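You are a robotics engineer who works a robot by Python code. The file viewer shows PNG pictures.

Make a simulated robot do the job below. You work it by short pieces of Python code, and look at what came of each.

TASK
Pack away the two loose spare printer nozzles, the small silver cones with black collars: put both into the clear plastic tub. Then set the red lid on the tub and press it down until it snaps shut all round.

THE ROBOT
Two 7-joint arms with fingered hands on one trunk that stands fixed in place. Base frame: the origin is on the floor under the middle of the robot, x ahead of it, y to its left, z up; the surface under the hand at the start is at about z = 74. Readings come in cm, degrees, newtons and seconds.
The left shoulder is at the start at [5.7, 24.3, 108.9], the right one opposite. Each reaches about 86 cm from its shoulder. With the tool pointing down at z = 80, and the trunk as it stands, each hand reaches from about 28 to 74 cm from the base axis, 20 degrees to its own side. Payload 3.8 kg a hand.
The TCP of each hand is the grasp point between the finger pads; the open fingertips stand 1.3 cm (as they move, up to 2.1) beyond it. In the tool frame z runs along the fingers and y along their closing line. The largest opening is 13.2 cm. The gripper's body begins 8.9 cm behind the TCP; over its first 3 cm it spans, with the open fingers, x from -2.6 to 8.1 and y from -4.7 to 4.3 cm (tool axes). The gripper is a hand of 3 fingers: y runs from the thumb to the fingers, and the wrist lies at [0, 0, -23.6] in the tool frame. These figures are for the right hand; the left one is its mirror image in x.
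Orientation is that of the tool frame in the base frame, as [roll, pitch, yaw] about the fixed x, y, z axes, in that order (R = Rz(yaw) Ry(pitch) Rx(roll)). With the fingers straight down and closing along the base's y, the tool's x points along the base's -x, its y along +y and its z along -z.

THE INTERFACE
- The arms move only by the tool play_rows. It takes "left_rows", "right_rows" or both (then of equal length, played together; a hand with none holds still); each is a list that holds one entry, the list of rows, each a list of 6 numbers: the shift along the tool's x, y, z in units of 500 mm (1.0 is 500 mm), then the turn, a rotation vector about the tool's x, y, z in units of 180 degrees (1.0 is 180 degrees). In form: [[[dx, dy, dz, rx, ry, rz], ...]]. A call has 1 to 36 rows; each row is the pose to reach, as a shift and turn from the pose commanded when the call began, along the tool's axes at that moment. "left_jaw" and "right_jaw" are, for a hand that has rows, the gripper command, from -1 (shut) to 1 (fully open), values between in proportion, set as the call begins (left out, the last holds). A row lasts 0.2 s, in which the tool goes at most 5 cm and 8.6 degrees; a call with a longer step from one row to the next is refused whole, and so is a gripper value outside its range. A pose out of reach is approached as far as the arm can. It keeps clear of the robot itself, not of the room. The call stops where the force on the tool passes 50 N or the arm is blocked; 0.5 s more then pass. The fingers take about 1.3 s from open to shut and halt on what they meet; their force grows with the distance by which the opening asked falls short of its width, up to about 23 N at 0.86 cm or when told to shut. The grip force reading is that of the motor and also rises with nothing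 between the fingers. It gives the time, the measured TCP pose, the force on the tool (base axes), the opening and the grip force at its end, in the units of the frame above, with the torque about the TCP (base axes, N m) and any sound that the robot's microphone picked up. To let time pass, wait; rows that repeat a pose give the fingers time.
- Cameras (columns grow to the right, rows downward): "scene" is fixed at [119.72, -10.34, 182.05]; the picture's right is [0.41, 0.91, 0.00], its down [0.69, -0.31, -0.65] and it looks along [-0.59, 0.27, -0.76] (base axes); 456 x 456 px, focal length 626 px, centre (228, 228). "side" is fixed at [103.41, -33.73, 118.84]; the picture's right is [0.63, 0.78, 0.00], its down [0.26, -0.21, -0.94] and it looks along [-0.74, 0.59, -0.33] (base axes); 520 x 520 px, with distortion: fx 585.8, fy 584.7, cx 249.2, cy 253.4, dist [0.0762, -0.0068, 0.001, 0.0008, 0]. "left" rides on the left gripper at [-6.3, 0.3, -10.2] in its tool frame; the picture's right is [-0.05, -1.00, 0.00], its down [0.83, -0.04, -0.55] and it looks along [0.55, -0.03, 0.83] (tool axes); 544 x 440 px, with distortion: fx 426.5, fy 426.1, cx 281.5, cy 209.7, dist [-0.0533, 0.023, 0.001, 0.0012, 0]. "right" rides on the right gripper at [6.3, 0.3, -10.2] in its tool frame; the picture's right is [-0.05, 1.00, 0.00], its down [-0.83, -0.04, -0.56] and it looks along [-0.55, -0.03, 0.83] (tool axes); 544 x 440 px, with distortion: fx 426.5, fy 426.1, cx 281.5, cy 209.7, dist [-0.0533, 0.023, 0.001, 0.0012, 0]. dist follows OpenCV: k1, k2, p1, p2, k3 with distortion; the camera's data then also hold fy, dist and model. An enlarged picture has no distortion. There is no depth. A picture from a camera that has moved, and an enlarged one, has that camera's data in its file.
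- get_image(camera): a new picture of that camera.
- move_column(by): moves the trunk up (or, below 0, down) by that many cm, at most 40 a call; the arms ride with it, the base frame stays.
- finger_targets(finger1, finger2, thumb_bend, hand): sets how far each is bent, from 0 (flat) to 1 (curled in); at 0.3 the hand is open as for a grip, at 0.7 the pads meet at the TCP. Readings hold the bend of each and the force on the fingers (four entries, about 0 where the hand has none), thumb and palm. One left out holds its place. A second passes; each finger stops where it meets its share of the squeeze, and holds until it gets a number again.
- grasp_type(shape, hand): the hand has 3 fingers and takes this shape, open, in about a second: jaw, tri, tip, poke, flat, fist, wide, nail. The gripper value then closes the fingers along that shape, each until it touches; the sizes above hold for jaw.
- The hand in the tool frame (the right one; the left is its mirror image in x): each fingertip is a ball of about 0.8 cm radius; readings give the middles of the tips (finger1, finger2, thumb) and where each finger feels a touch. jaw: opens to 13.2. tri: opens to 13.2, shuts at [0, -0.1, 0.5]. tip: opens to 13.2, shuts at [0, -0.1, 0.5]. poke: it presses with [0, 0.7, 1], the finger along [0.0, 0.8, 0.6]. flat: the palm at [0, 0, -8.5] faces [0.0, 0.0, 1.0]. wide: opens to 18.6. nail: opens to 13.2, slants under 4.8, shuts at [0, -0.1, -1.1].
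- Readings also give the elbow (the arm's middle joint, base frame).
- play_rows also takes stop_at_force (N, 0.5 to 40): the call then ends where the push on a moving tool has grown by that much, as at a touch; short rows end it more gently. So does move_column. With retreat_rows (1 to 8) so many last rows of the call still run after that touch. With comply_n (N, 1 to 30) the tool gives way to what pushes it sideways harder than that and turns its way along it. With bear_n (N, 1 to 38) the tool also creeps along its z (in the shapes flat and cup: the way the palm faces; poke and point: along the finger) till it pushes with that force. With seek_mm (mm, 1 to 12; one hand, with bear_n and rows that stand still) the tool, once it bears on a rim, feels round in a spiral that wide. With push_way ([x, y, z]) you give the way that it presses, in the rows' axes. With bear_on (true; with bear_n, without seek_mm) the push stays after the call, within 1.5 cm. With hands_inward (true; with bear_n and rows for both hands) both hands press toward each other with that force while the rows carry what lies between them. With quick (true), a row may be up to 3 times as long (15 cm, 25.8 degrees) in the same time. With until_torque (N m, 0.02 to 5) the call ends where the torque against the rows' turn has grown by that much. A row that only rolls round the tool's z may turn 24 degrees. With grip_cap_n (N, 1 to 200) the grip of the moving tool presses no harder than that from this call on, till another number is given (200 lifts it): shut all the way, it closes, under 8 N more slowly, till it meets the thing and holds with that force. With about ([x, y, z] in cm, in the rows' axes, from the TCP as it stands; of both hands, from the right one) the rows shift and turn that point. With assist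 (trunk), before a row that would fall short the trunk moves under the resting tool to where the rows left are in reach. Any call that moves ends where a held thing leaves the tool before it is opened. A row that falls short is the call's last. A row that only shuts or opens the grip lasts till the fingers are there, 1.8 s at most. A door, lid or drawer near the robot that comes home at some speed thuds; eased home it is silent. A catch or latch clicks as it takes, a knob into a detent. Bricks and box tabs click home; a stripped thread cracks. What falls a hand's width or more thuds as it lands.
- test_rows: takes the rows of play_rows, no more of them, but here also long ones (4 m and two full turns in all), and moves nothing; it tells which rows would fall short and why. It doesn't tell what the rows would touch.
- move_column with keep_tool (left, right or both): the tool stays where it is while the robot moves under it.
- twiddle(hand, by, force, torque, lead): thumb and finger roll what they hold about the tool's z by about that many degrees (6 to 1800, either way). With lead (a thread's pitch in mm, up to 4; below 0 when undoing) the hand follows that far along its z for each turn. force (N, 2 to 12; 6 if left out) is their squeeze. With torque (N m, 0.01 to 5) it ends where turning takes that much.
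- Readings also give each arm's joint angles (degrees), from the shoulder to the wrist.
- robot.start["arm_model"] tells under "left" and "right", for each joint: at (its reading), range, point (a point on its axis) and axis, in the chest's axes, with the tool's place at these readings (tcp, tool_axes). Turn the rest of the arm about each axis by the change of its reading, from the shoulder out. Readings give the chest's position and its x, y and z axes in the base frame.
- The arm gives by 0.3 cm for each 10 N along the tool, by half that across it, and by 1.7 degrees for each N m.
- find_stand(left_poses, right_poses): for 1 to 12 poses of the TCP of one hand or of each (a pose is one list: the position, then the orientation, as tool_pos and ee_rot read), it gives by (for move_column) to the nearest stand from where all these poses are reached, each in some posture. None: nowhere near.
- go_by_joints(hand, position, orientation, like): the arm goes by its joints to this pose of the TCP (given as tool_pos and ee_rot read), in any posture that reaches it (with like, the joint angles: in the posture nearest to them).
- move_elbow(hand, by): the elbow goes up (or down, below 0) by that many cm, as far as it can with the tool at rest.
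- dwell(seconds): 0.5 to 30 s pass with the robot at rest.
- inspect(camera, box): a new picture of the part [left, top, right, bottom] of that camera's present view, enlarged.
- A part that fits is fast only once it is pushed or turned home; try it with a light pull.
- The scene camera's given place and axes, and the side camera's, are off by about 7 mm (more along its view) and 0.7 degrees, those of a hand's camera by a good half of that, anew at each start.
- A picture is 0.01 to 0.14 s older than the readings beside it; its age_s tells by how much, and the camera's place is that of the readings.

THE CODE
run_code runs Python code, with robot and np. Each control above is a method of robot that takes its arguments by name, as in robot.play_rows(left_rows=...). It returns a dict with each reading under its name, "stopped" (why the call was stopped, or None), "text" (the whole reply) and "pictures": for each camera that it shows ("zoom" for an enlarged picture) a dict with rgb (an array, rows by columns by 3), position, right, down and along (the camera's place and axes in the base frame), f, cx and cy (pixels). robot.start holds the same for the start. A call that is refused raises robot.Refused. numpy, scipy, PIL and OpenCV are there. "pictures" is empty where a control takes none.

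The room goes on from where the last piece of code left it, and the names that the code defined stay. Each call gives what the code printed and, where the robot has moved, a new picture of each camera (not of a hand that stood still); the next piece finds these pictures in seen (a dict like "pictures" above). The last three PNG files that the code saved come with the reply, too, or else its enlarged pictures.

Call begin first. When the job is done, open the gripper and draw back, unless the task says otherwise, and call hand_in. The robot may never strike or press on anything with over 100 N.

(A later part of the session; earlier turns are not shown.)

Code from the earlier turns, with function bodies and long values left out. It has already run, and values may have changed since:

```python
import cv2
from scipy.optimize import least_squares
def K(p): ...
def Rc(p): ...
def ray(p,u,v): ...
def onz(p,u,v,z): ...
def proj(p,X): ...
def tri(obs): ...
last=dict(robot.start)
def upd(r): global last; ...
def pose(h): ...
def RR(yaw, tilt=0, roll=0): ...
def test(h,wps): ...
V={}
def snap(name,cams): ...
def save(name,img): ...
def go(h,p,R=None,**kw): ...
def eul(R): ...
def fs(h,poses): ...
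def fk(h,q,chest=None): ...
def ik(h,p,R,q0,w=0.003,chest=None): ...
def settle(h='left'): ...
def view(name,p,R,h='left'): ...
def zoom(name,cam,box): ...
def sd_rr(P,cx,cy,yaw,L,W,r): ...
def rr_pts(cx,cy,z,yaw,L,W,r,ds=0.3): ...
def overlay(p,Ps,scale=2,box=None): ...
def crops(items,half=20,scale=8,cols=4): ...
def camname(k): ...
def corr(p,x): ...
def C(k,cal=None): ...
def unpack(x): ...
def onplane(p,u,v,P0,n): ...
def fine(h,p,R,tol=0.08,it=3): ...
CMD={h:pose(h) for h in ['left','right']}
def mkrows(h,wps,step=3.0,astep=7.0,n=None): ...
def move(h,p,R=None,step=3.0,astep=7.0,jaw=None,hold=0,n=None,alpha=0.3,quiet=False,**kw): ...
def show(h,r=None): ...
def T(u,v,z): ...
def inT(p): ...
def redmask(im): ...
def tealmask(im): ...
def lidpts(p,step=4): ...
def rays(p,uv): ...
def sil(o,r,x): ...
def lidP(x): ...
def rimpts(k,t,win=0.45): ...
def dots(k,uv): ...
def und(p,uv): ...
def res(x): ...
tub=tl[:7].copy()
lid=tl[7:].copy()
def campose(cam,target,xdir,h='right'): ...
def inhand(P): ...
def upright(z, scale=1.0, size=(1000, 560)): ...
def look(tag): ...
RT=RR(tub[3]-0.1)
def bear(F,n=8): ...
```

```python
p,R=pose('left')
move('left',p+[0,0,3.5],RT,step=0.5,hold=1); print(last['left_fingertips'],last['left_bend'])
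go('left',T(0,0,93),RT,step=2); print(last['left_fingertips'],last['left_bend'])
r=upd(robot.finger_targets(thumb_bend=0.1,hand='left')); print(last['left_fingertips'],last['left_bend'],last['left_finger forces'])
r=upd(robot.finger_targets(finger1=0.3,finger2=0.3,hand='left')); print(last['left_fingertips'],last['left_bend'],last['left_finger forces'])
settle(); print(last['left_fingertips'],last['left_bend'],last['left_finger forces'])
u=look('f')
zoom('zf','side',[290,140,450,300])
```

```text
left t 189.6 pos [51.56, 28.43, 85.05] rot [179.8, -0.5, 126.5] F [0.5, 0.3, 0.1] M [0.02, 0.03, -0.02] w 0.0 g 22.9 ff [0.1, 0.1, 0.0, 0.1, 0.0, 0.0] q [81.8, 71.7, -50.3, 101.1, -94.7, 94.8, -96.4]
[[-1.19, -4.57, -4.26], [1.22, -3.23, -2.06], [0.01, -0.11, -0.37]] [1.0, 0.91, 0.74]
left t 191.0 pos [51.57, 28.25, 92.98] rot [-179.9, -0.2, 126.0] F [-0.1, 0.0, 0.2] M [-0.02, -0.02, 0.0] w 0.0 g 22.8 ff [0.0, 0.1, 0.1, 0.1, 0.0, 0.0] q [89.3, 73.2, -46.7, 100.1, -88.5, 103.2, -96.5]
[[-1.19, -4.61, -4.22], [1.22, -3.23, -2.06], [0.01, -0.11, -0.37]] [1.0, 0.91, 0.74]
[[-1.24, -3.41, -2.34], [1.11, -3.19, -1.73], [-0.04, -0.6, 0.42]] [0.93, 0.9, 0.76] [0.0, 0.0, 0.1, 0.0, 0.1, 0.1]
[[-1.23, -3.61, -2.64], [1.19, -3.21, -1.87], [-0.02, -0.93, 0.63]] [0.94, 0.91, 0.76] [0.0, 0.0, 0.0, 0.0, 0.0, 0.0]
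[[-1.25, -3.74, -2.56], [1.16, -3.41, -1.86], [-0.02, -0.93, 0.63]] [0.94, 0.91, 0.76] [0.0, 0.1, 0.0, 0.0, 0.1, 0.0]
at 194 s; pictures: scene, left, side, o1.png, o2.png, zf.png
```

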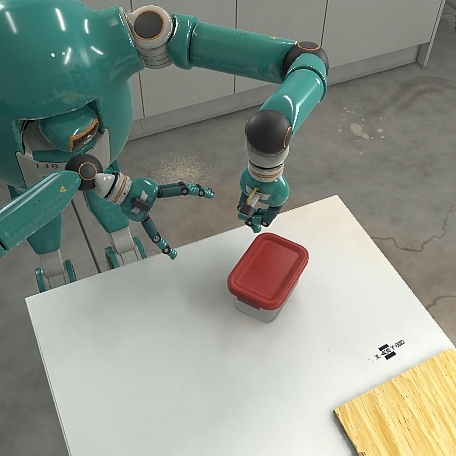

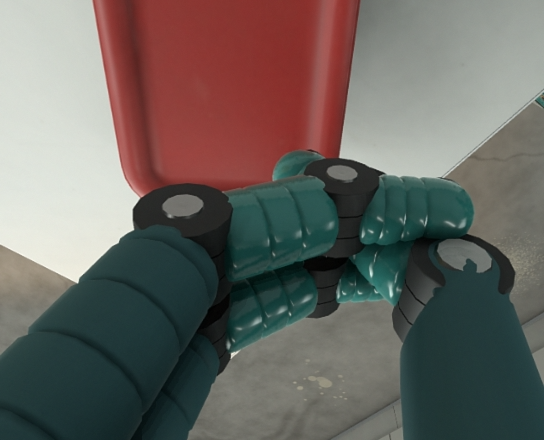

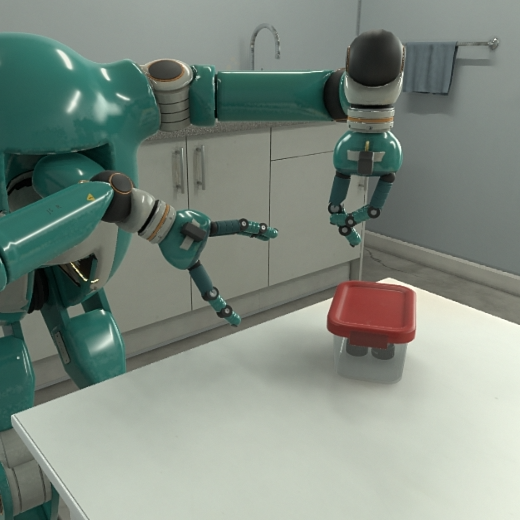

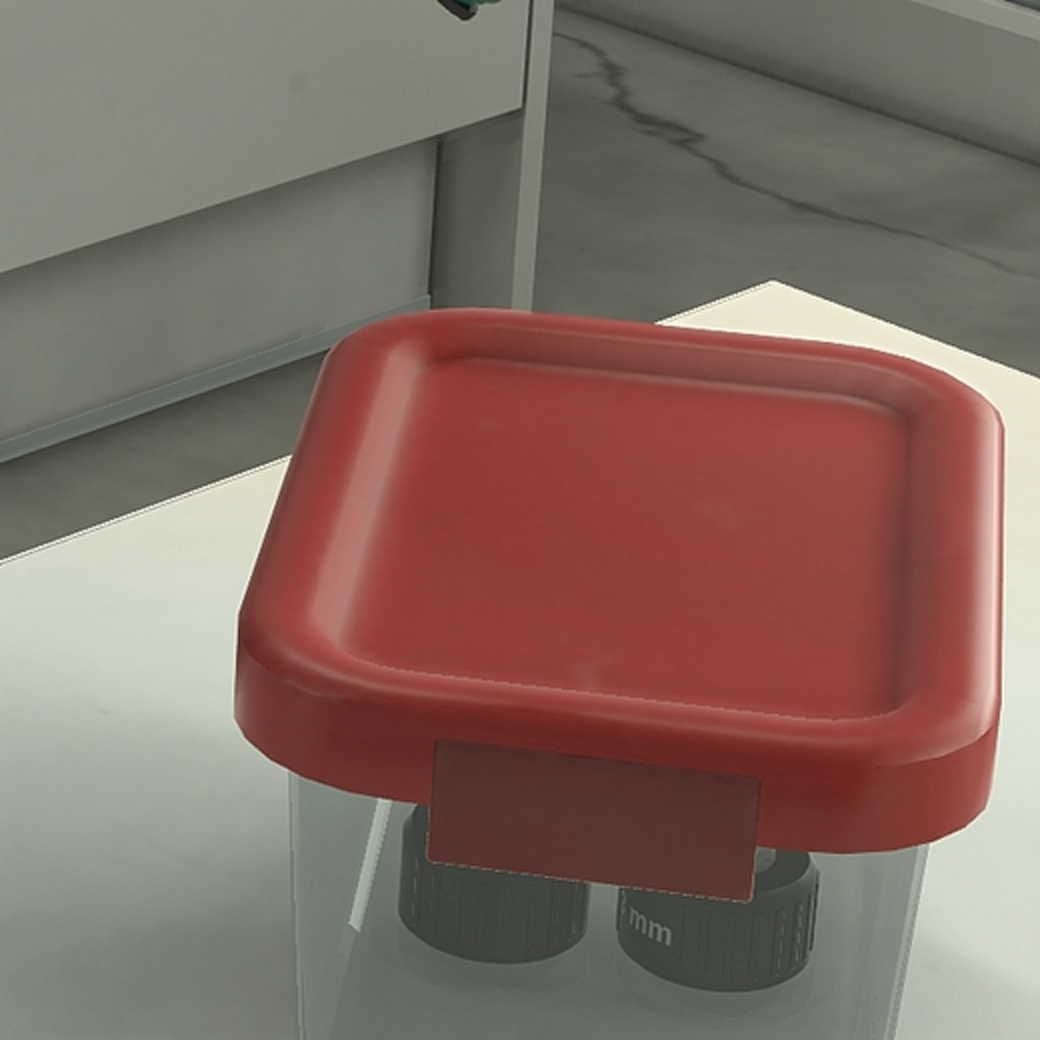

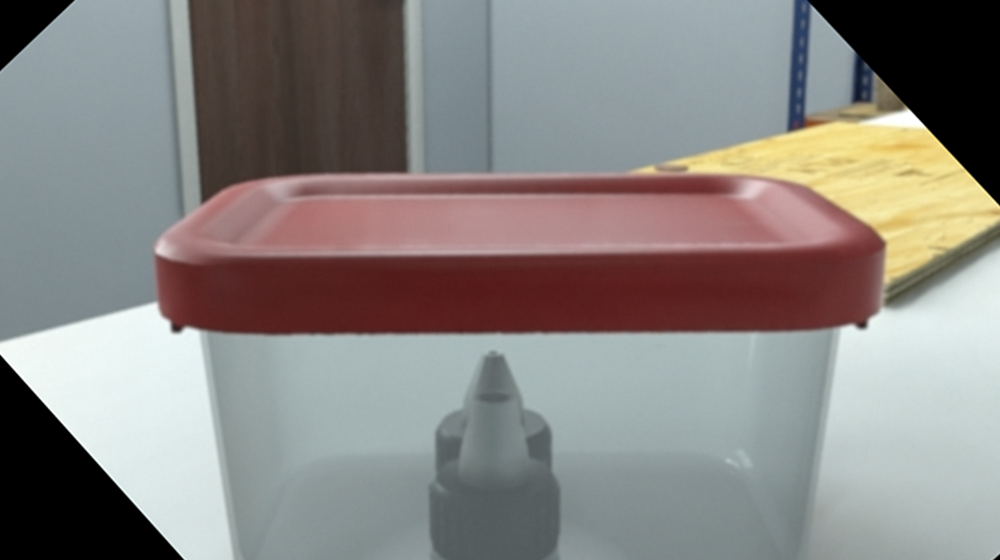

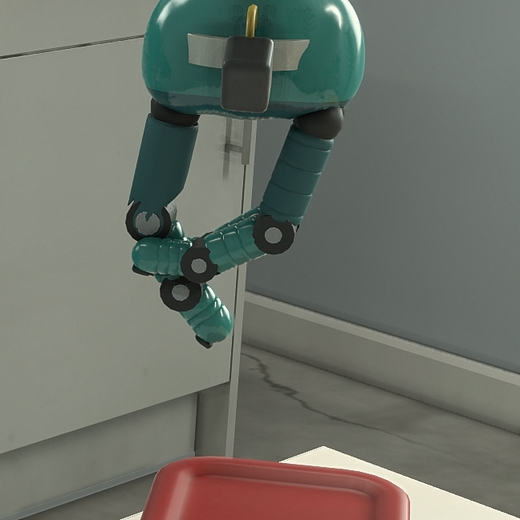

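```python
def fstate(): print('   ',last['left_shape'],last['left_fingertips'],last['left_bend'],last['left_finger forces'],last['left_grip_force'],last['left_width'])
move('left',T(0,0,95),RT,step=1,jaw=1,hold=12); fstate()
upd(robot.dwell(seconds=1.5)); fstate()
zoom('zf','side',[290,120,450,280])
```

```text
left t 197.4 pos [51.73, 28.2, 94.98] rot [-179.9, -0.2, 126.0] F [0.1, -0.9, 0.5] M [-0.01, 0.02, 0.02] w 2.09 g 0.1 ff [0.0, 0.0, 0.0, 0.1, 0.1, 0.0] q [94.6, 74.7, -50.6, 99.1, -85.5, 103.1, -96.8]
    jaw [[-1.15, -3.25, -1.39], [1.26, 7.35, 0.63], [-0.09, -1.57, 1.03]] [0.89, 0.3, 0.7] [0.0, 0.0, 0.0, 0.1, 0.1, 0.0] 0.1 2.09
    jaw [[-1.15, -3.25, -1.39], [1.26, 7.35, 0.63], [-0.09, -1.57, 1.03]] [0.88, 0.3, 0.7] [0.0, 0.0, 0.1, 0.1, 0.0, 0.0] 0.1 2.09
at 199 s; pictures: scene, left, side, zf.png
```

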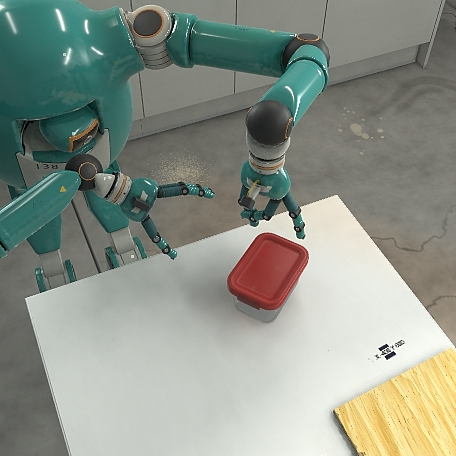

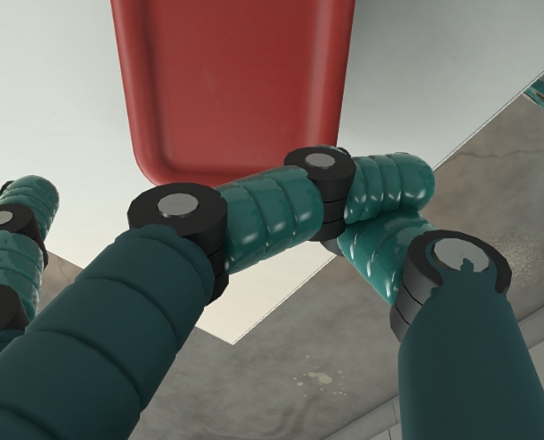

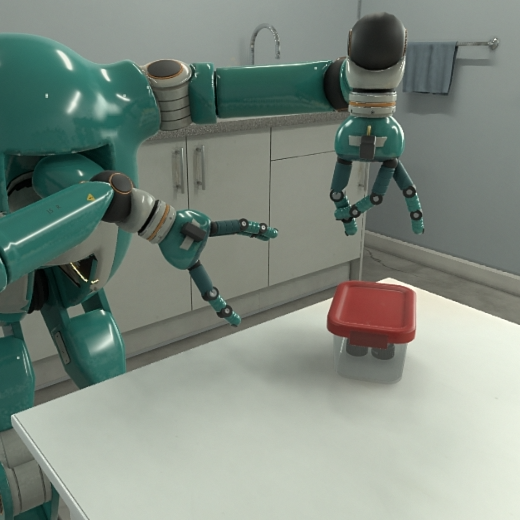

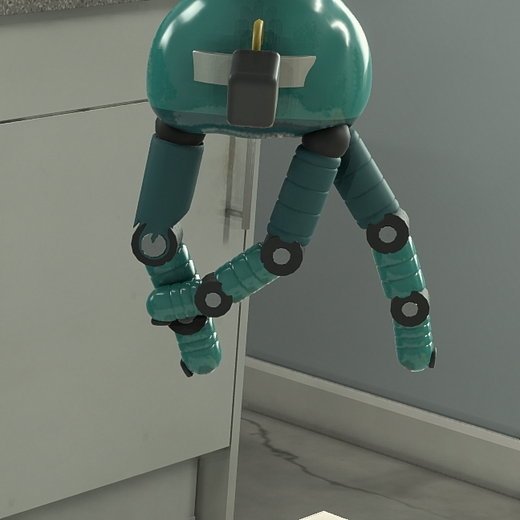

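```python
upd(robot.finger_targets(finger1=1.0,hand='left')); fstate()
upd(robot.finger_targets(thumb_bend=0.1,hand='left')); fstate()
upd(robot.dwell(seconds=1)); fstate()
if last['left_bend'][2]<0.4:
    upd(robot.finger_targets(finger1=0.3,hand='left')); fstate(); upd(robot.dwell(seconds=1)); fstate()
zoom('zf','side',[290,120,450,280])
```

```text
fingers [[-1.2, -3.4, -1.61], [1.26, 7.35, 0.63], [-0.01, -1.85, 1.12]] [0.9, 0.3, 0.7] [0.0, 0.1, 0.1, 0.1, 0.1, 0.1] 0.0 1.83
    fingers [[-1.18, -3.37, -1.82], [1.26, 7.35, 0.63], [-0.04, -1.61, 0.79]] [0.9, 0.3, 0.7] [0.1, 0.0, 0.0, 0.1, 0.0, 0.0] 0.1 1.85
    fingers [[-1.18, -3.37, -1.82], [1.26, 7.35, 0.63], [-0.04, -1.61, 0.79]] [0.9, 0.3, 0.7] [0.0, 0.1, 0.0, 0.1, 0.1, 0.0] 0.0 1.84
at 204 s; pictures: scene, side, zf.png
```

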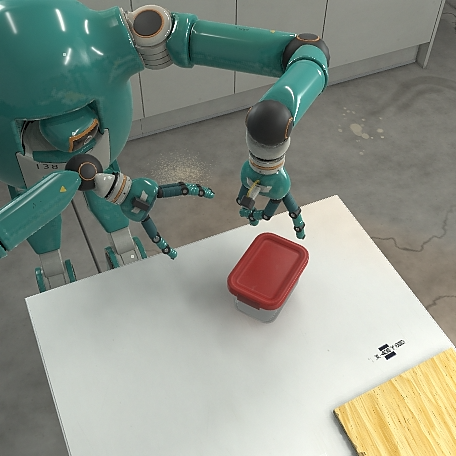

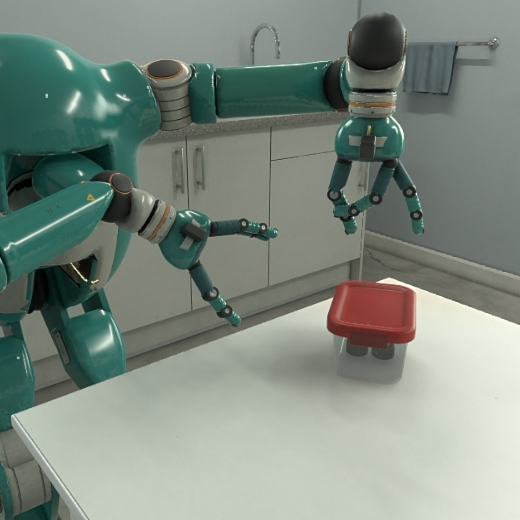

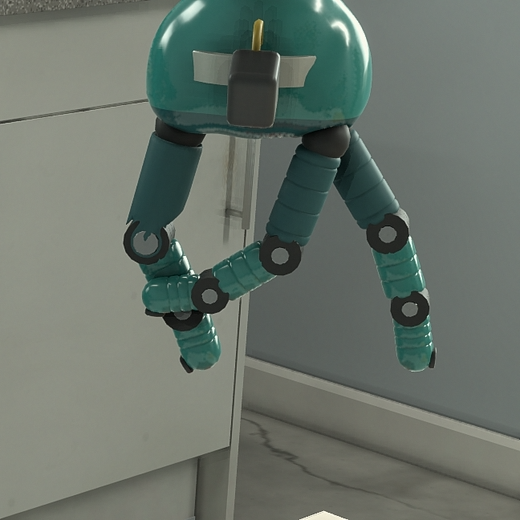

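```python
def free(): return max(last['left_bend'])<0.5
for sh in ['flat','wide','tri']:
    upd(robot.grasp_type(shape=sh,hand='left')); fstate()
    upd(robot.dwell(seconds=1.5)); fstate()
    if free(): break
zoom('zf','side',[290,120,450,280])
```

```text
flat [[-1.22, 0.02, 1.07], [1.25, 2.14, 1.62], [-0.04, 1.72, 0.43]] [0.7, 0.57, 0.16] [0.0, 0.1, 0.1, 0.0, 0.2, 0.0] 0.2 12.58
    flat [[-1.23, 0.14, 1.17], [1.16, 2.3, 1.6], [0.0, 1.95, 0.32]] [0.69, 0.56, 0.16] [0.0, 0.0, 0.1, 0.0, 0.0, 0.1] 0.0 12.58
    wide [[-1.24, 9.67, -0.73], [1.23, 9.41, -0.55], [0.02, -9.58, -0.99]] [0.08, 0.09, 0.0] [0.0, 0.1, 0.0, 0.0, 0.1, 0.1] 0.1 17.85
    wide [[-1.14, 10.37, -1.31], [1.23, 9.8, -0.74], [0.02, -10.13, -1.49]] [0.01, 0.05, 0.0] [0.0, 0.1, 0.0, 0.1, 0.0, 0.1] 0.1 18.57
at 209 s; pictures: scene, left, side, zf.png
```

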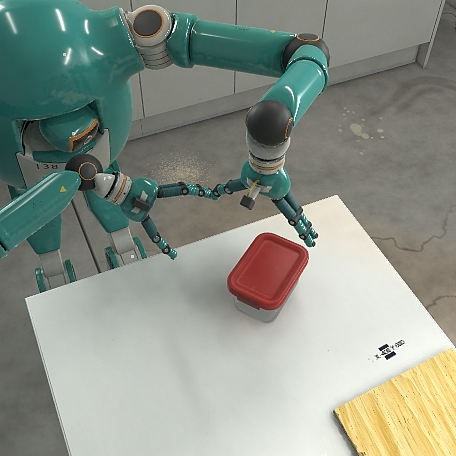

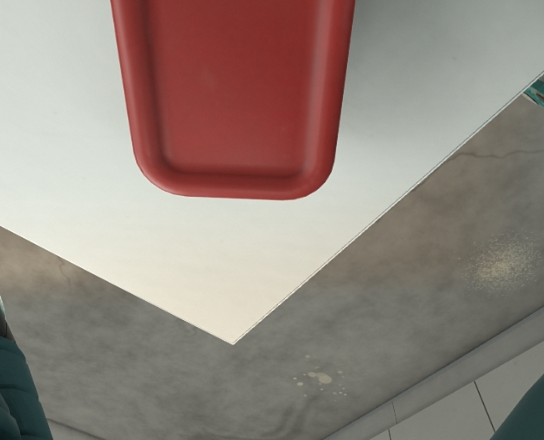

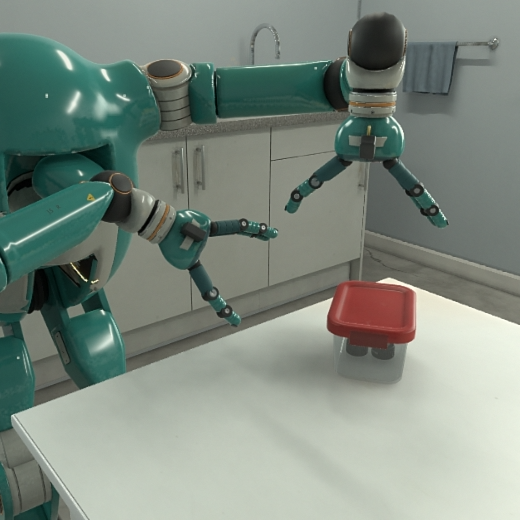

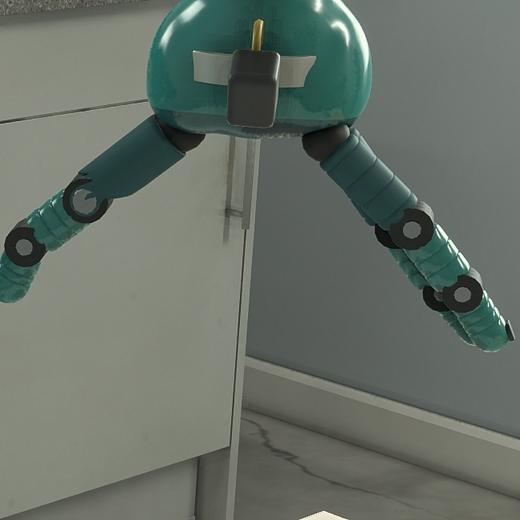

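```python
upd(robot.grasp_type(shape='jaw',hand='left')); upd(robot.dwell(seconds=1)); fstate()
CMD['left']=pose('left')
view('e1',T(-6,2.2,94),RT); fstate()
def fitlid(ks,x0,dz=None):
    LRs={k:rays(C(k),lidpts(V[k])) for k in ks}
    def f(y):
        x=np.array([y[0],y[1],lid[2]+y[3],lid[3]+y[3],y[2],*lid[5:]])
        return np.concatenate([sil(*LRs[k],x) for k in ks])
    s=least_squares(f,x0,loss='cauchy',f_scale=0.08); return s.x,np.median(abs(s.fun))
snap('e1',['scene'])
y,e=fitlid(['e1_left'],[*T(0,2.2,0)[:2],tub[3],6.1]); print(y,e,inT([y[0],y[1],0]))
move('left',T(0,2.2,88),RT,step=2,jaw=-1,hold=8); fstate()
zoom('zf','side',[300,180,460,340])
```

```text
jaw [[-1.17, 7.35, 0.5], [1.29, 7.32, 0.43], [0.01, -7.53, 0.34]] [0.3, 0.3, 0.3] [0.0, 0.1, 0.1, 0.0, 0.0, 0.0] 0.0 13.12
left t 211.9 pos [56.92, 24.73, 93.95] rot [180.0, 0.1, 125.8] F [-0.8, 0.1, 0.1] M [-0.02, 0.0, 0.02] w 13.12 g 0.0 ff [0.0, 0.1, 0.0, 0.0, 0.1, 0.1] q [98.7, 64.0, -53.7, 86.1, -90.7, 103.3, -99.8]
    jaw [[-1.17, 7.35, 0.5], [1.29, 7.32, 0.43], [0.01, -7.53, 0.34]] [0.3, 0.3, 0.3] [0.0, 0.0, 0.0, 0.0, 0.0, 0.0] 0.0 13.12
[ 53.57  29.5  -53.81   6.3 ] 0.023672946050783406 [-0.23  2.25  0.  ]
left t 215.4 pos [53.31, 29.74, 88.21] rot [179.8, 0.2, 126.3] F [-0.3, 0.2, -0.1] M [0.0, -0.02, -0.01] w 6.68 g 0.0 ff [0.1, 0.0, 0.1, 0.0, 0.0, 0.0] q [87.5, 73.4, -52.7, 96.6, -91.1, 95.5, -100.4]
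    jaw [[-1.17, 4.26, 0.68], [1.21, 3.4, 0.45], [-0.06, -4.52, 0.38]] [0.48, 0.54, 0.49] [0.1, 0.0, 0.1, 0.0, 0.0, 0.0] 0.0 6.68
at 215 s; pictures: scene, left, side, e1.png, zf.png
```

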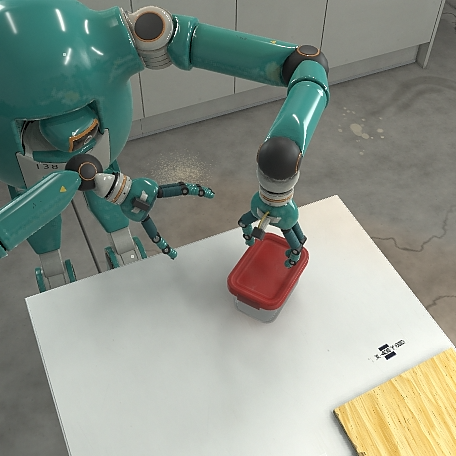

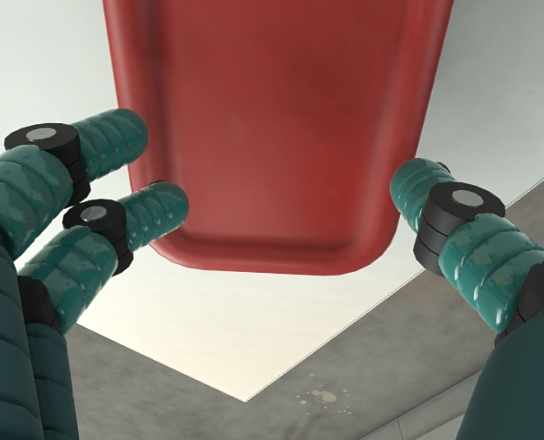

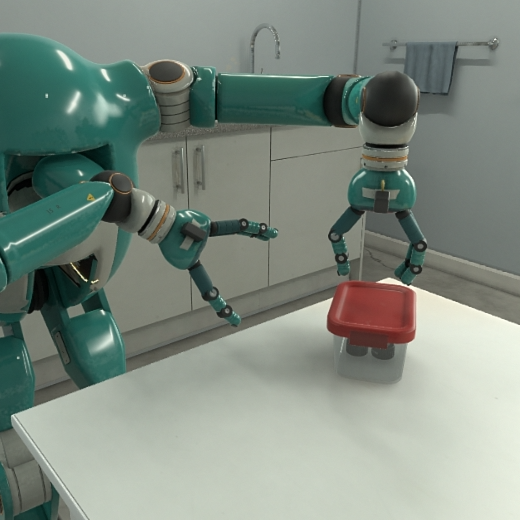

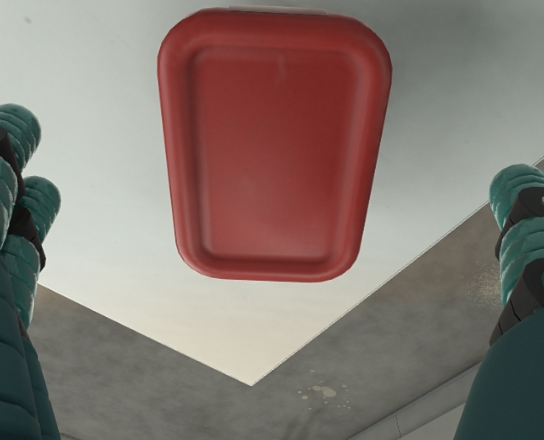

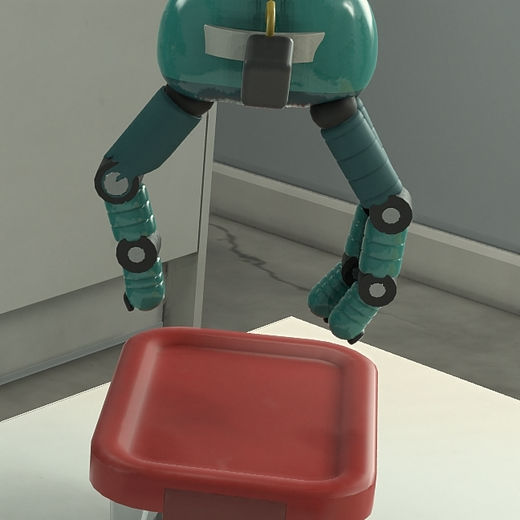

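```python
TC0=T(-0.2,2.25,0)
def U(u,v,z): return T(-0.2+u,2.25+v,z)
for i in range(4):
    move('left',CMD['left'][0],n=1,hold=6,jaw=-1,quiet=True); fstate()
    if last['left_width']<0.3: break
upd(robot.dwell(seconds=1)); fstate()
zoom('zf','side',[300,180,460,340])
```

```text
jaw [[-1.27, 0.2, 0.34], [1.25, 0.09, 0.38], [-0.04, -0.22, 0.28]] [0.73, 0.73, 0.71] [0.1, 0.1, 0.1, 0.0, 0.1, 0.1] 23.0 0.0
    jaw [[-1.27, 0.2, 0.34], [1.25, 0.09, 0.38], [-0.04, -0.22, 0.28]] [0.73, 0.73, 0.71] [0.0, 0.1, 0.0, 0.1, 0.1, 0.0] 23.0 0.0
at 220 s; pictures: scene, left, side, zf.png
```

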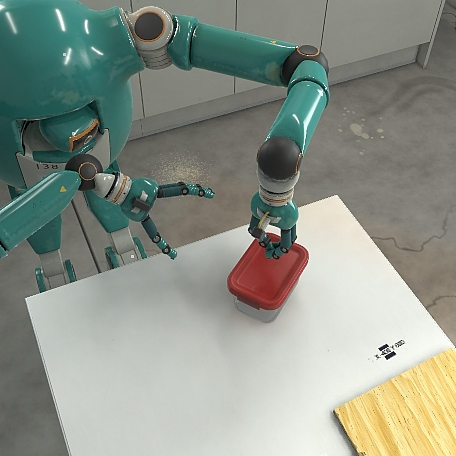

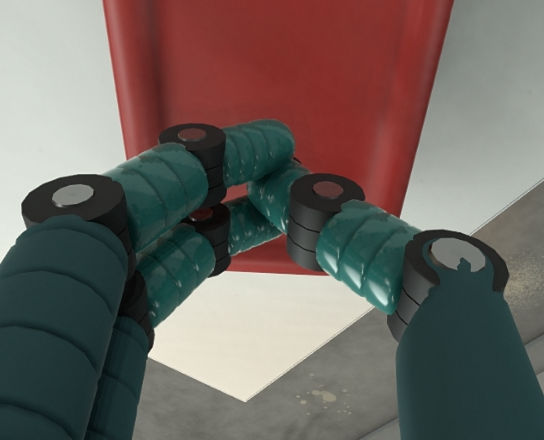

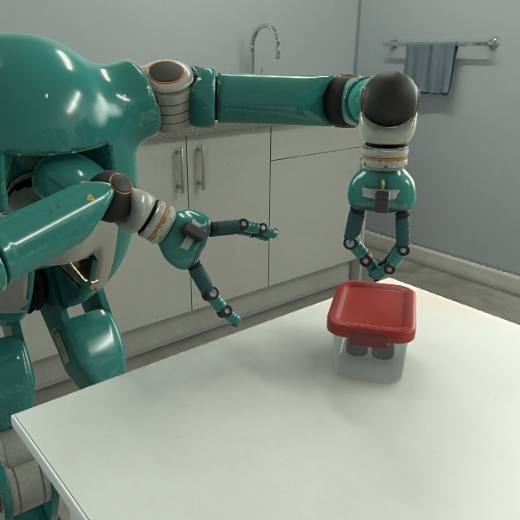

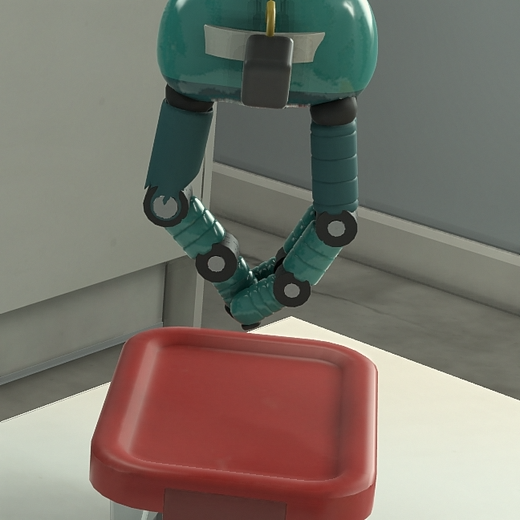

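```python
move('left',CMD['left'][0],n=1,hold=6,jaw=-0.15,quiet=True); upd(robot.dwell(seconds=1.5)); fstate()
tp=np.array(last['left_fingertips']); assert tp[0,1]>3 and tp[1,1]>3 and tp[2,1]<-3
go('left',U(0,0,85),RT,step=1)
move('left',U(0,0,83),RT,step=0.12,stop_at_force=3); print(inT(pose('left')[0])); fstate()
bear(8,6); fstate()
u=look('g')
```

```text
jaw [[-1.21, 3.61, 0.52], [1.19, 3.58, 0.5], [0.03, -3.71, 0.42]] [0.53, 0.53, 0.53] [0.0, 0.0, 0.1, 0.0, 0.0, 0.0] 0.0 5.58
left t 227.1 pos [53.56, 29.45, 84.76] rot [179.8, 0.2, 126.3] F [0.1, -0.9, -0.2] M [0.02, -0.01, -0.02] w 5.58 g 0.0 ff [0.0, 0.0, 0.0, 0.0, 0.0, 0.0] q [84.8, 71.9, -54.0, 95.9, -93.6, 92.2, -100.6]
left t 229.7 pos [53.49, 29.59, 84.03] rot [179.7, -0.1, 126.1] F [-0.3, -0.2, 1.1] M [0.05, -0.01, 0.01] w 5.58 g 0.0 ff [0.1, 0.7, 0.0, 0.0, 0.1, 0.0] q [84.1, 71.6, -54.4, 96.0, -94.4, 91.5, -100.8]
    ["stopped in row 10 (left hand): the force on the tool changed by as much as was asked; the commanded pose now lies on the row's line, as far along as the tool got"]
[-0.11  2.24 84.03]
    jaw [[-1.21, 3.61, 0.52], [1.19, 3.58, 0.5], [0.03, -3.71, 0.42]] [0.53, 0.53, 0.53] [0.1, 0.7, 0.0, 0.0, 0.1, 0.0] 0.0 5.58
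left t 231.0 pos [53.54, 29.6, 83.99] rot [179.6, 0.0, 126.1] F [-1.2, 1.1, 8.8] M [0.01, 0.02, 0.0] w 5.62 g 0.1 ff [2.8, 1.6, 0.0, 0.0, 3.5, 0.0] q [84.0, 71.5, -54.3, 95.9, -94.5, 91.4, -100.9]
   in tub [-0.13  2.29 83.99] [[-1.21, 3.61, 0.52], [1.19, 3.58, 0.5], [0.03, -3.71, 0.42]]
    jaw [[-1.21, 3.61, 0.52], [1.19, 3.58, 0.5], [0.03, -3.71, 0.42]] [0.53, 0.53, 0.53] [2.8, 1.6, 0.0, 0.0, 3.5, 0.0] 0.1 5.62
at 231 s; pictures: scene, left, side, zwg.png, o1.png, o2.png
```

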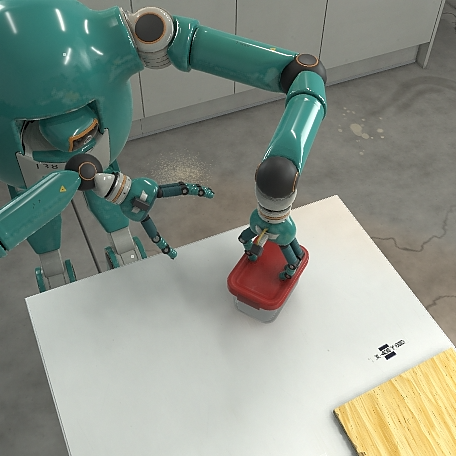

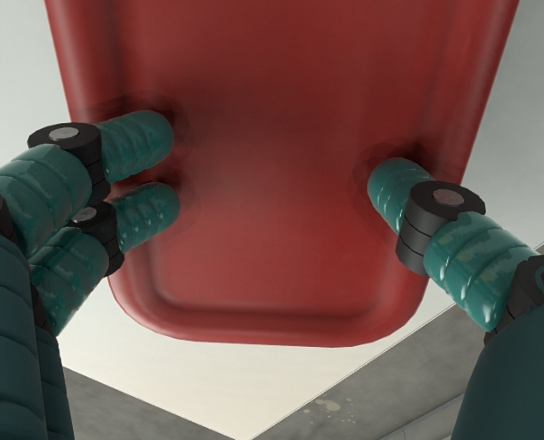

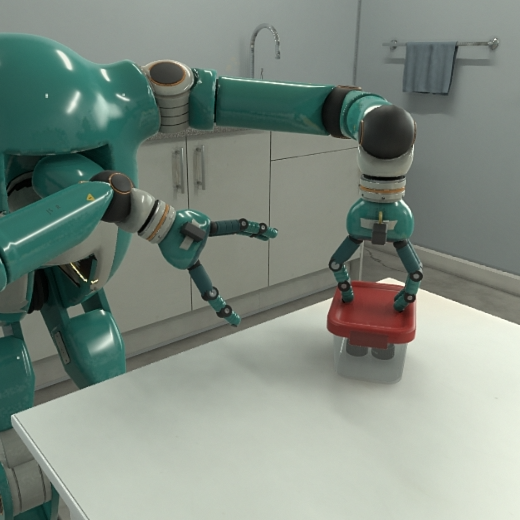

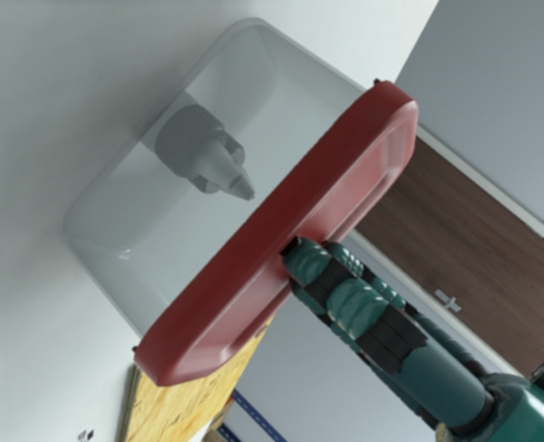

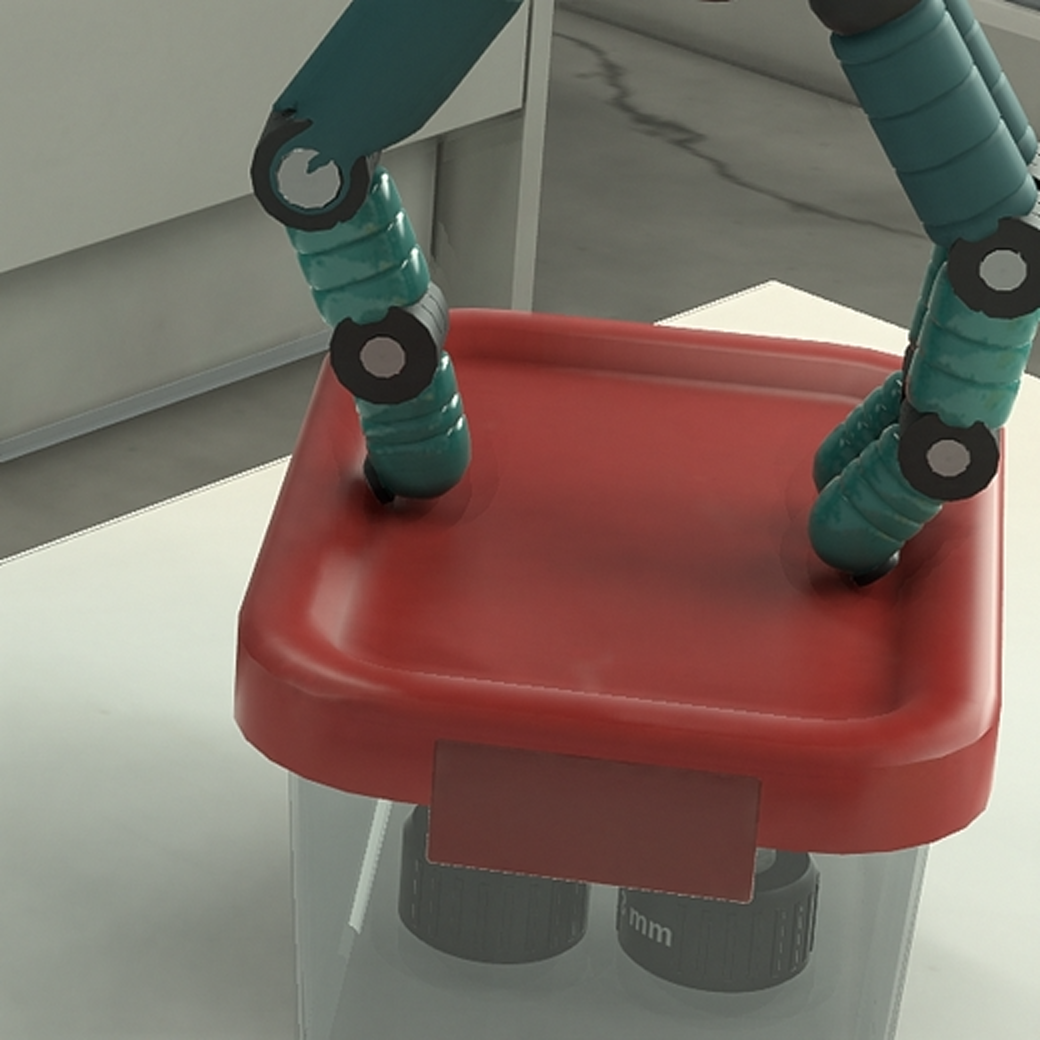

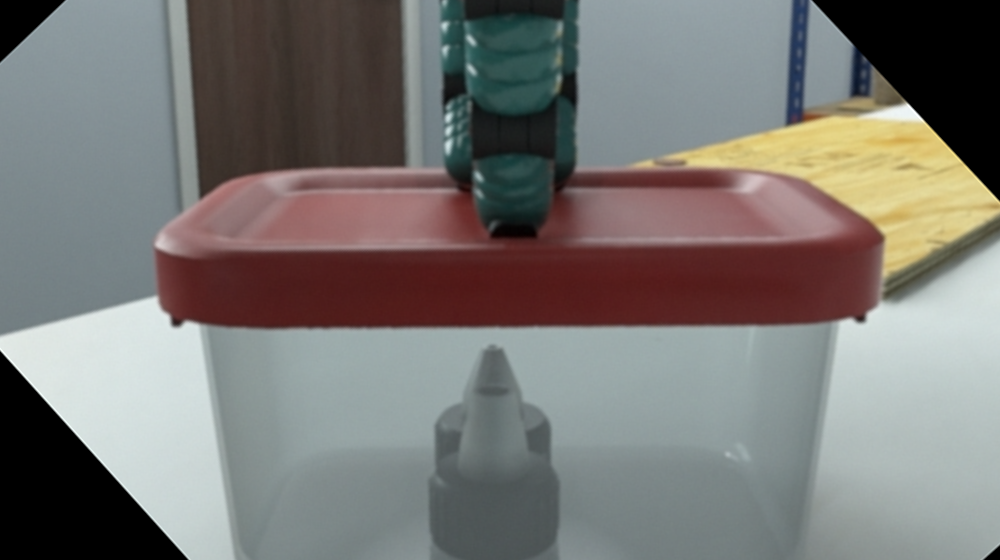

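```python
def ramp(Fs,n=6):
    p0=pose('left')[0]; t0=np.array(last['left_fingertips'])
    for F in Fs:
        bear(F,n)
        if np.linalg.norm(pose('left')[0][:2]-p0[:2])>0.5 or abs(np.array(last['left_fingertips'])-t0).max()>0.6 or last['stopped']:
            print('ABORT ramp'); return False
    return True
ramp([15,22,29,35])
u=look('h')
save('o3',cv2.absdiff(V['zsh']['rgb'],V['zsg']['rgb'])*3)
```

```text
left t 232.4 pos [53.52, 29.59, 84.01] rot [179.6, 0.1, 126.1] F [-2.3, 1.0, 16.7] M [-0.04, 0.07, -0.01] w 5.52 g 0.0 ff [4.4, 3.2, 0.0, 0.0, 8.2, 0.1] q [83.9, 71.5, -54.3, 95.7, -94.5, 91.3, -101.0]
   in tub [-0.12  2.26 84.01] [[-1.21, 3.61, 0.52], [1.19, 3.58, 0.5], [0.03, -3.71, 0.42]]
left t 233.8 pos [53.6, 29.52, 83.91] rot [179.3, 0.2, 126.0] F [-2.7, 1.7, 22.1] M [0.06, 0.06, 0.04] w 5.66 g 0.1 ff [5.7, 5.7, 0.1, 0.1, 10.5, 0.1] q [83.9, 71.5, -54.3, 95.9, -94.8, 91.2, -100.9]
   in tub [-0.23  2.29 83.91] [[-1.21, 3.61, 0.52], [1.19, 3.58, 0.5], [0.03, -3.71, 0.42]]
left t 235.3 pos [53.6, 29.51, 83.92] rot [179.5, 0.2, 126.1] F [-4.8, 2.7, 30.7] M [-0.04, 0.24, 0.03] w 5.61 g 0.1 ff [6.5, 6.9, 0.0, 0.0, 16.7, 0.0] q [83.8, 71.4, -54.2, 95.6, -94.6, 91.2, -101.1]
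   in tub [-0.24  2.28 83.92] [[-1.21, 3.61, 0.52], [1.19, 3.58, 0.5], [0.03, -3.71, 0.42]]
left t 236.9 pos [53.62, 29.51, 83.96] rot [179.3, 0.2, 126.3] F [-5.0, 3.0, 32.0] M [0.16, 0.04, -0.01] w 5.53 g 0.1 ff [6.7, 11.2, 0.1, 0.0, 14.3, 0.0] q [83.9, 71.3, -54.2, 95.6, -94.8, 91.3, -101.1]
   in tub [-0.25  2.3  83.96] [[-1.29, 3.57, 0.64], [1.19, 3.58, 0.5], [0.03, -3.71, 0.42]]
at 237 s; pictures: scene, side, o1.png, o2.png, o3.png
```

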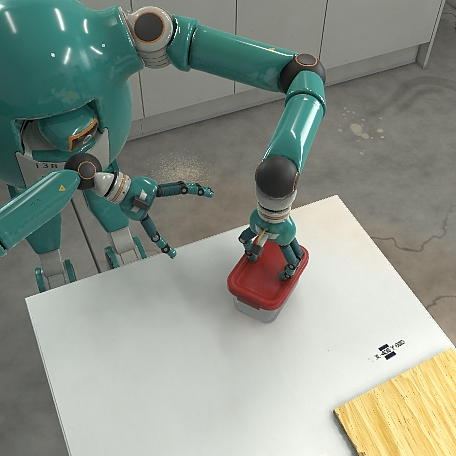

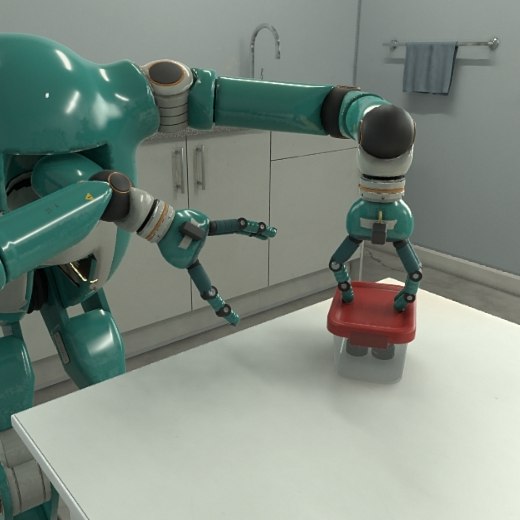

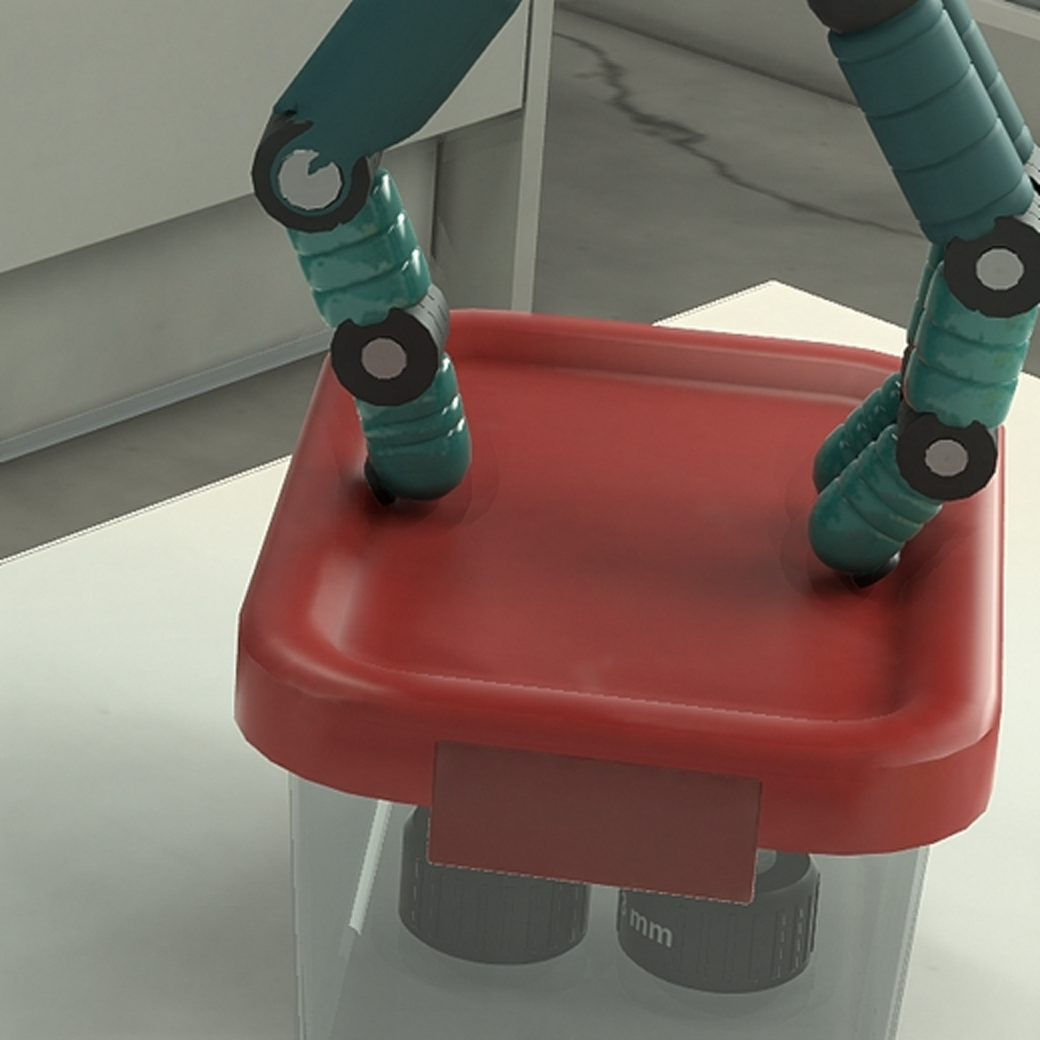

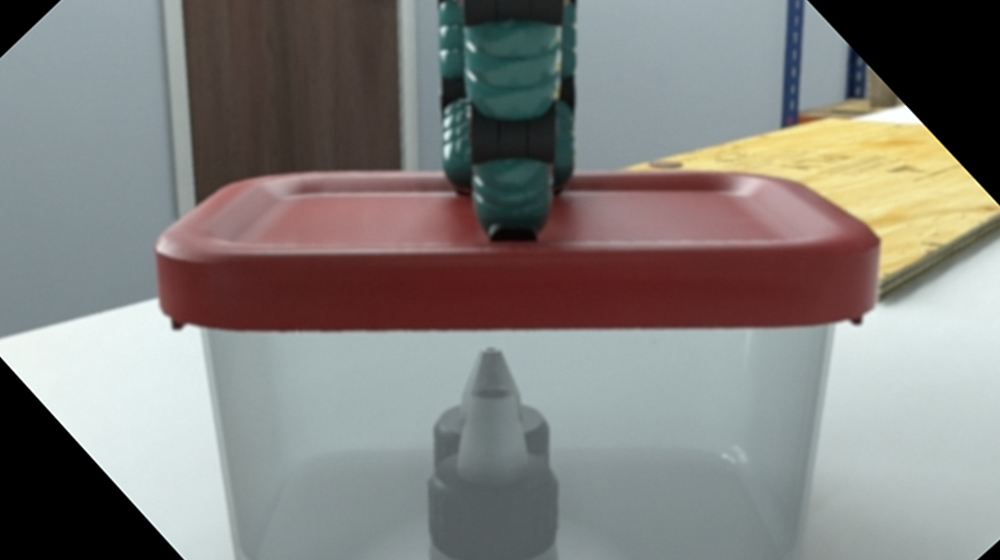

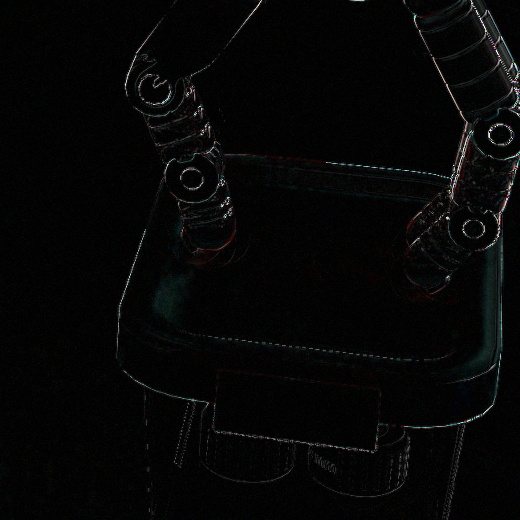

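```python
def unload():
    p,R=pose('left'); CMD['left']=(p,R)
    move('left',p+[0,0,3.0],R,step=0.5,hold=2,quiet=True); CMD['left']=pose('left'); show('left')
unload()
for uu in [5.0,-5.0]:
    go('left',U(uu,0,86.2),RT,step=1.5,quiet=True)
    go('left',U(uu,0,84.8),RT,step=0.7,quiet=True)
    move('left',U(uu,0,83),RT,step=0.12,stop_at_force=3); print(inT(pose('left')[0]))
    ok=ramp([10,20,28,35])
    u=look('i%d'%(uu>0))
    unload()
    if not ok: break
go('left',U(0,0,88),RT,step=1.5); settle()
u=look('j')
save('o3',cv2.absdiff(V['zsj']['rgb'],V['zsf']['rgb'])*3)
```

```text
left t 239.2 pos [53.56, 29.44, 85.06] rot [179.8, 0.0, 126.2] F [-0.1, 0.5, 0.1] M [0.0, 0.02, 0.0] w 5.62 g 0.0 ff [0.0, 0.0, 0.0, 0.1, 0.1, 0.1] q [85.0, 71.8, -53.8, 96.0, -93.7, 92.8, -100.8]
left t 244.0 pos [50.58, 33.74, 84.49] rot [-179.8, 0.2, 126.1] F [0.3, 0.0, 0.5] M [0.03, -0.03, -0.01] w 5.68 g 0.0 ff [0.0, 0.9, 0.0, 0.1, 0.1, 0.0] q [79.2, 80.0, -51.8, 101.2, -91.2, 89.2, -103.8]
    ["stopped in row 7 (left hand): the force on the tool changed by as much as was asked; the commanded pose now lies on the row's line, as far along as the tool got"]
[ 4.96  2.35 84.49]
left t 245.7 pos [50.74, 33.71, 84.28] rot [179.5, 0.1, 126.3] F [-0.1, 1.9, 12.0] M [0.39, -0.16, 0.08] w 5.63 g 0.0 ff [0.1, 10.7, 0.0, 0.0, 0.0, 0.0] q [79.1, 79.9, -51.9, 101.4, -92.1, 89.0, -103.3]
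   in tub [ 4.84  2.46 84.28] [[-1.18, 3.68, 0.54], [1.19, 3.47, 0.53], [0.02, -3.81, 0.56]]
left t 247.2 pos [50.77, 33.74, 84.12] rot [178.4, -0.3, 126.3] F [-1.8, 1.6, 19.3] M [0.67, -0.36, 0.1] w 5.65 g 0.1 ff [0.1, 19.9, 0.1, 0.0, 0.0, 0.1] q [78.9, 79.9, -52.0, 102.1, -93.0, 88.7, -102.7]
   in tub [ 4.85  2.5  84.12] [[-1.18, 3.68, 0.54], [1.19, 3.47, 0.53], [0.02, -3.81, 0.56]]
left t 248.5 pos [50.8, 33.75, 84.07] rot [177.8, -0.3, 126.3] F [-2.6, 0.6, 27.0] M [0.97, -0.52, 0.14] w 5.56 g 0.1 ff [0.0, 27.6, 0.0, 0.0, 0.1, 0.1] q [78.9, 79.8, -52.1, 102.4, -93.9, 88.7, -102.3]
   in tub [ 4.84  2.53 84.07] [[-1.18, 3.68, 0.54], [1.19, 3.47, 0.53], [-0.06, -3.7, 0.5]]
left t 249.9 pos [50.72, 33.55, 84.17] rot [177.6, -0.2, 126.3] F [-3.7, 2.2, 35.4] M [0.99, -0.43, 0.16] w 5.56 g 0.0 ff [0.1, 31.5, 0.0, 0.0, 4.0, 0.1] q [78.9, 79.7, -52.1, 102.4, -94.2, 88.6, -102.1]
   in tub [ 4.73  2.35 84.17] [[-1.18, 3.68, 0.54], [1.19, 3.47, 0.53], [-0.06, -3.7, 0.5]]
left t 251.6 pos [50.88, 33.63, 85.31] rot [-179.9, 0.0, 125.9] F [0.0, 0.4, -0.9] M [-0.01, -0.01, 0.02] w 5.68 g 0.1 ff [0.0, 0.0, 0.1, 0.0, 0.0, 0.1] q [79.9, 80.0, -51.2, 100.8, -90.8, 90.5, -104.2]
left t 256.2 pos [56.42, 25.5, 84.39] rot [-179.9, 0.1, 126.3] F [-0.7, 1.1, 0.3] M [0.01, -0.04, 0.0] w 5.62 g 0.0 ff [0.5, 0.1, 0.0, 0.0, 0.0, 0.0] q [88.3, 63.3, -54.9, 88.8, -96.6, 94.3, -99.9]
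    ["stopped in row 6 (left hand): the force on the tool changed by as much as was asked; the commanded pose now lies on the row's line, as far along as the tool got"]
[-5.14  2.19 84.39]
left t 257.7 pos [56.52, 25.44, 84.29] rot [179.2, 0.7, 126.3] F [-0.5, 1.8, 9.5] M [0.12, -0.38, 0.06] w 5.6 g 0.1 ff [10.8, 0.0, 0.1, 0.0, 0.0, 0.0] q [87.9, 63.5, -54.9, 89.5, -97.3, 93.5, -99.5]
   in tub [-5.24  2.23 84.29] [[-1.19, 3.55, 0.48], [1.15, 3.53, 0.47], [-0.06, -3.7, 0.5]]
left t 259.3 pos [56.54, 25.34, 83.91] rot [179.5, 0.5, 126.3] F [-1.0, 2.5, 20.7] M [0.06, -0.03, 0.0] w 5.55 g 0.0 ff [6.5, 5.5, 0.0, 0.0, 9.3, 0.0] q [87.7, 63.2, -55.0, 89.0, -97.4, 93.3, -99.7]
   in tub [-5.34  2.19 83.91] [[-1.19, 3.55, 0.48], [1.15, 3.53, 0.47], [-0.06, -3.7, 0.5]]
left t 260.7 pos [56.55, 25.34, 83.9] rot [179.4, 0.5, 126.3] F [-2.5, 2.0, 26.8] M [0.13, 0.02, 0.02] w 5.56 g 0.2 ff [8.1, 8.4, 0.0, 0.0, 11.8, 0.0] q [87.7, 63.1, -55.0, 88.9, -97.5, 93.3, -99.8]
   in tub [-5.34  2.2  83.9 ] [[-1.19, 3.55, 0.48], [1.15, 3.53, 0.47], [-0.06, -3.7, 0.5]]
left t 262.4 pos [56.56, 25.34, 83.9] rot [179.7, 0.5, 126.3] F [-3.0, 3.1, 34.3] M [0.01, 0.33, 0.0] w 5.58 g 0.0 ff [4.6, 12.7, 0.1, 0.1, 19.8, 0.0] q [87.7, 62.9, -55.0, 88.3, -97.2, 93.4, -100.2]
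   in tub [-5.35  2.2  83.9 ] [[-1.19, 3.55, 0.48], [1.15, 3.53, 0.47], [-0.06, -3.7, 0.5]]
left t 264.9 pos [56.52, 25.44, 84.84] rot [-180.0, 0.1, 126.1] F [0.0, 1.1, 0.9] M [0.02, 0.0, -0.04] w 5.6 g 0.0 ff [0.0, 0.0, 0.0, 0.1, 0.1, 0.0] q [88.7, 63.5, -54.7, 88.9, -96.2, 94.8, -99.8]
left t 266.1 pos [53.48, 29.56, 88.22] rot [-179.9, -0.2, 126.1] F [-0.2, -0.4, -0.1] M [0.01, -0.01, 0.01] w 5.6 g 0.0 ff [0.0, 0.1, 0.1, 0.0, 0.0, 0.1] q [87.2, 72.4, -51.5, 95.8, -91.6, 97.0, -100.8]
at 267 s; pictures: scene, left, side, o1.png, o2.png, o3.png
```

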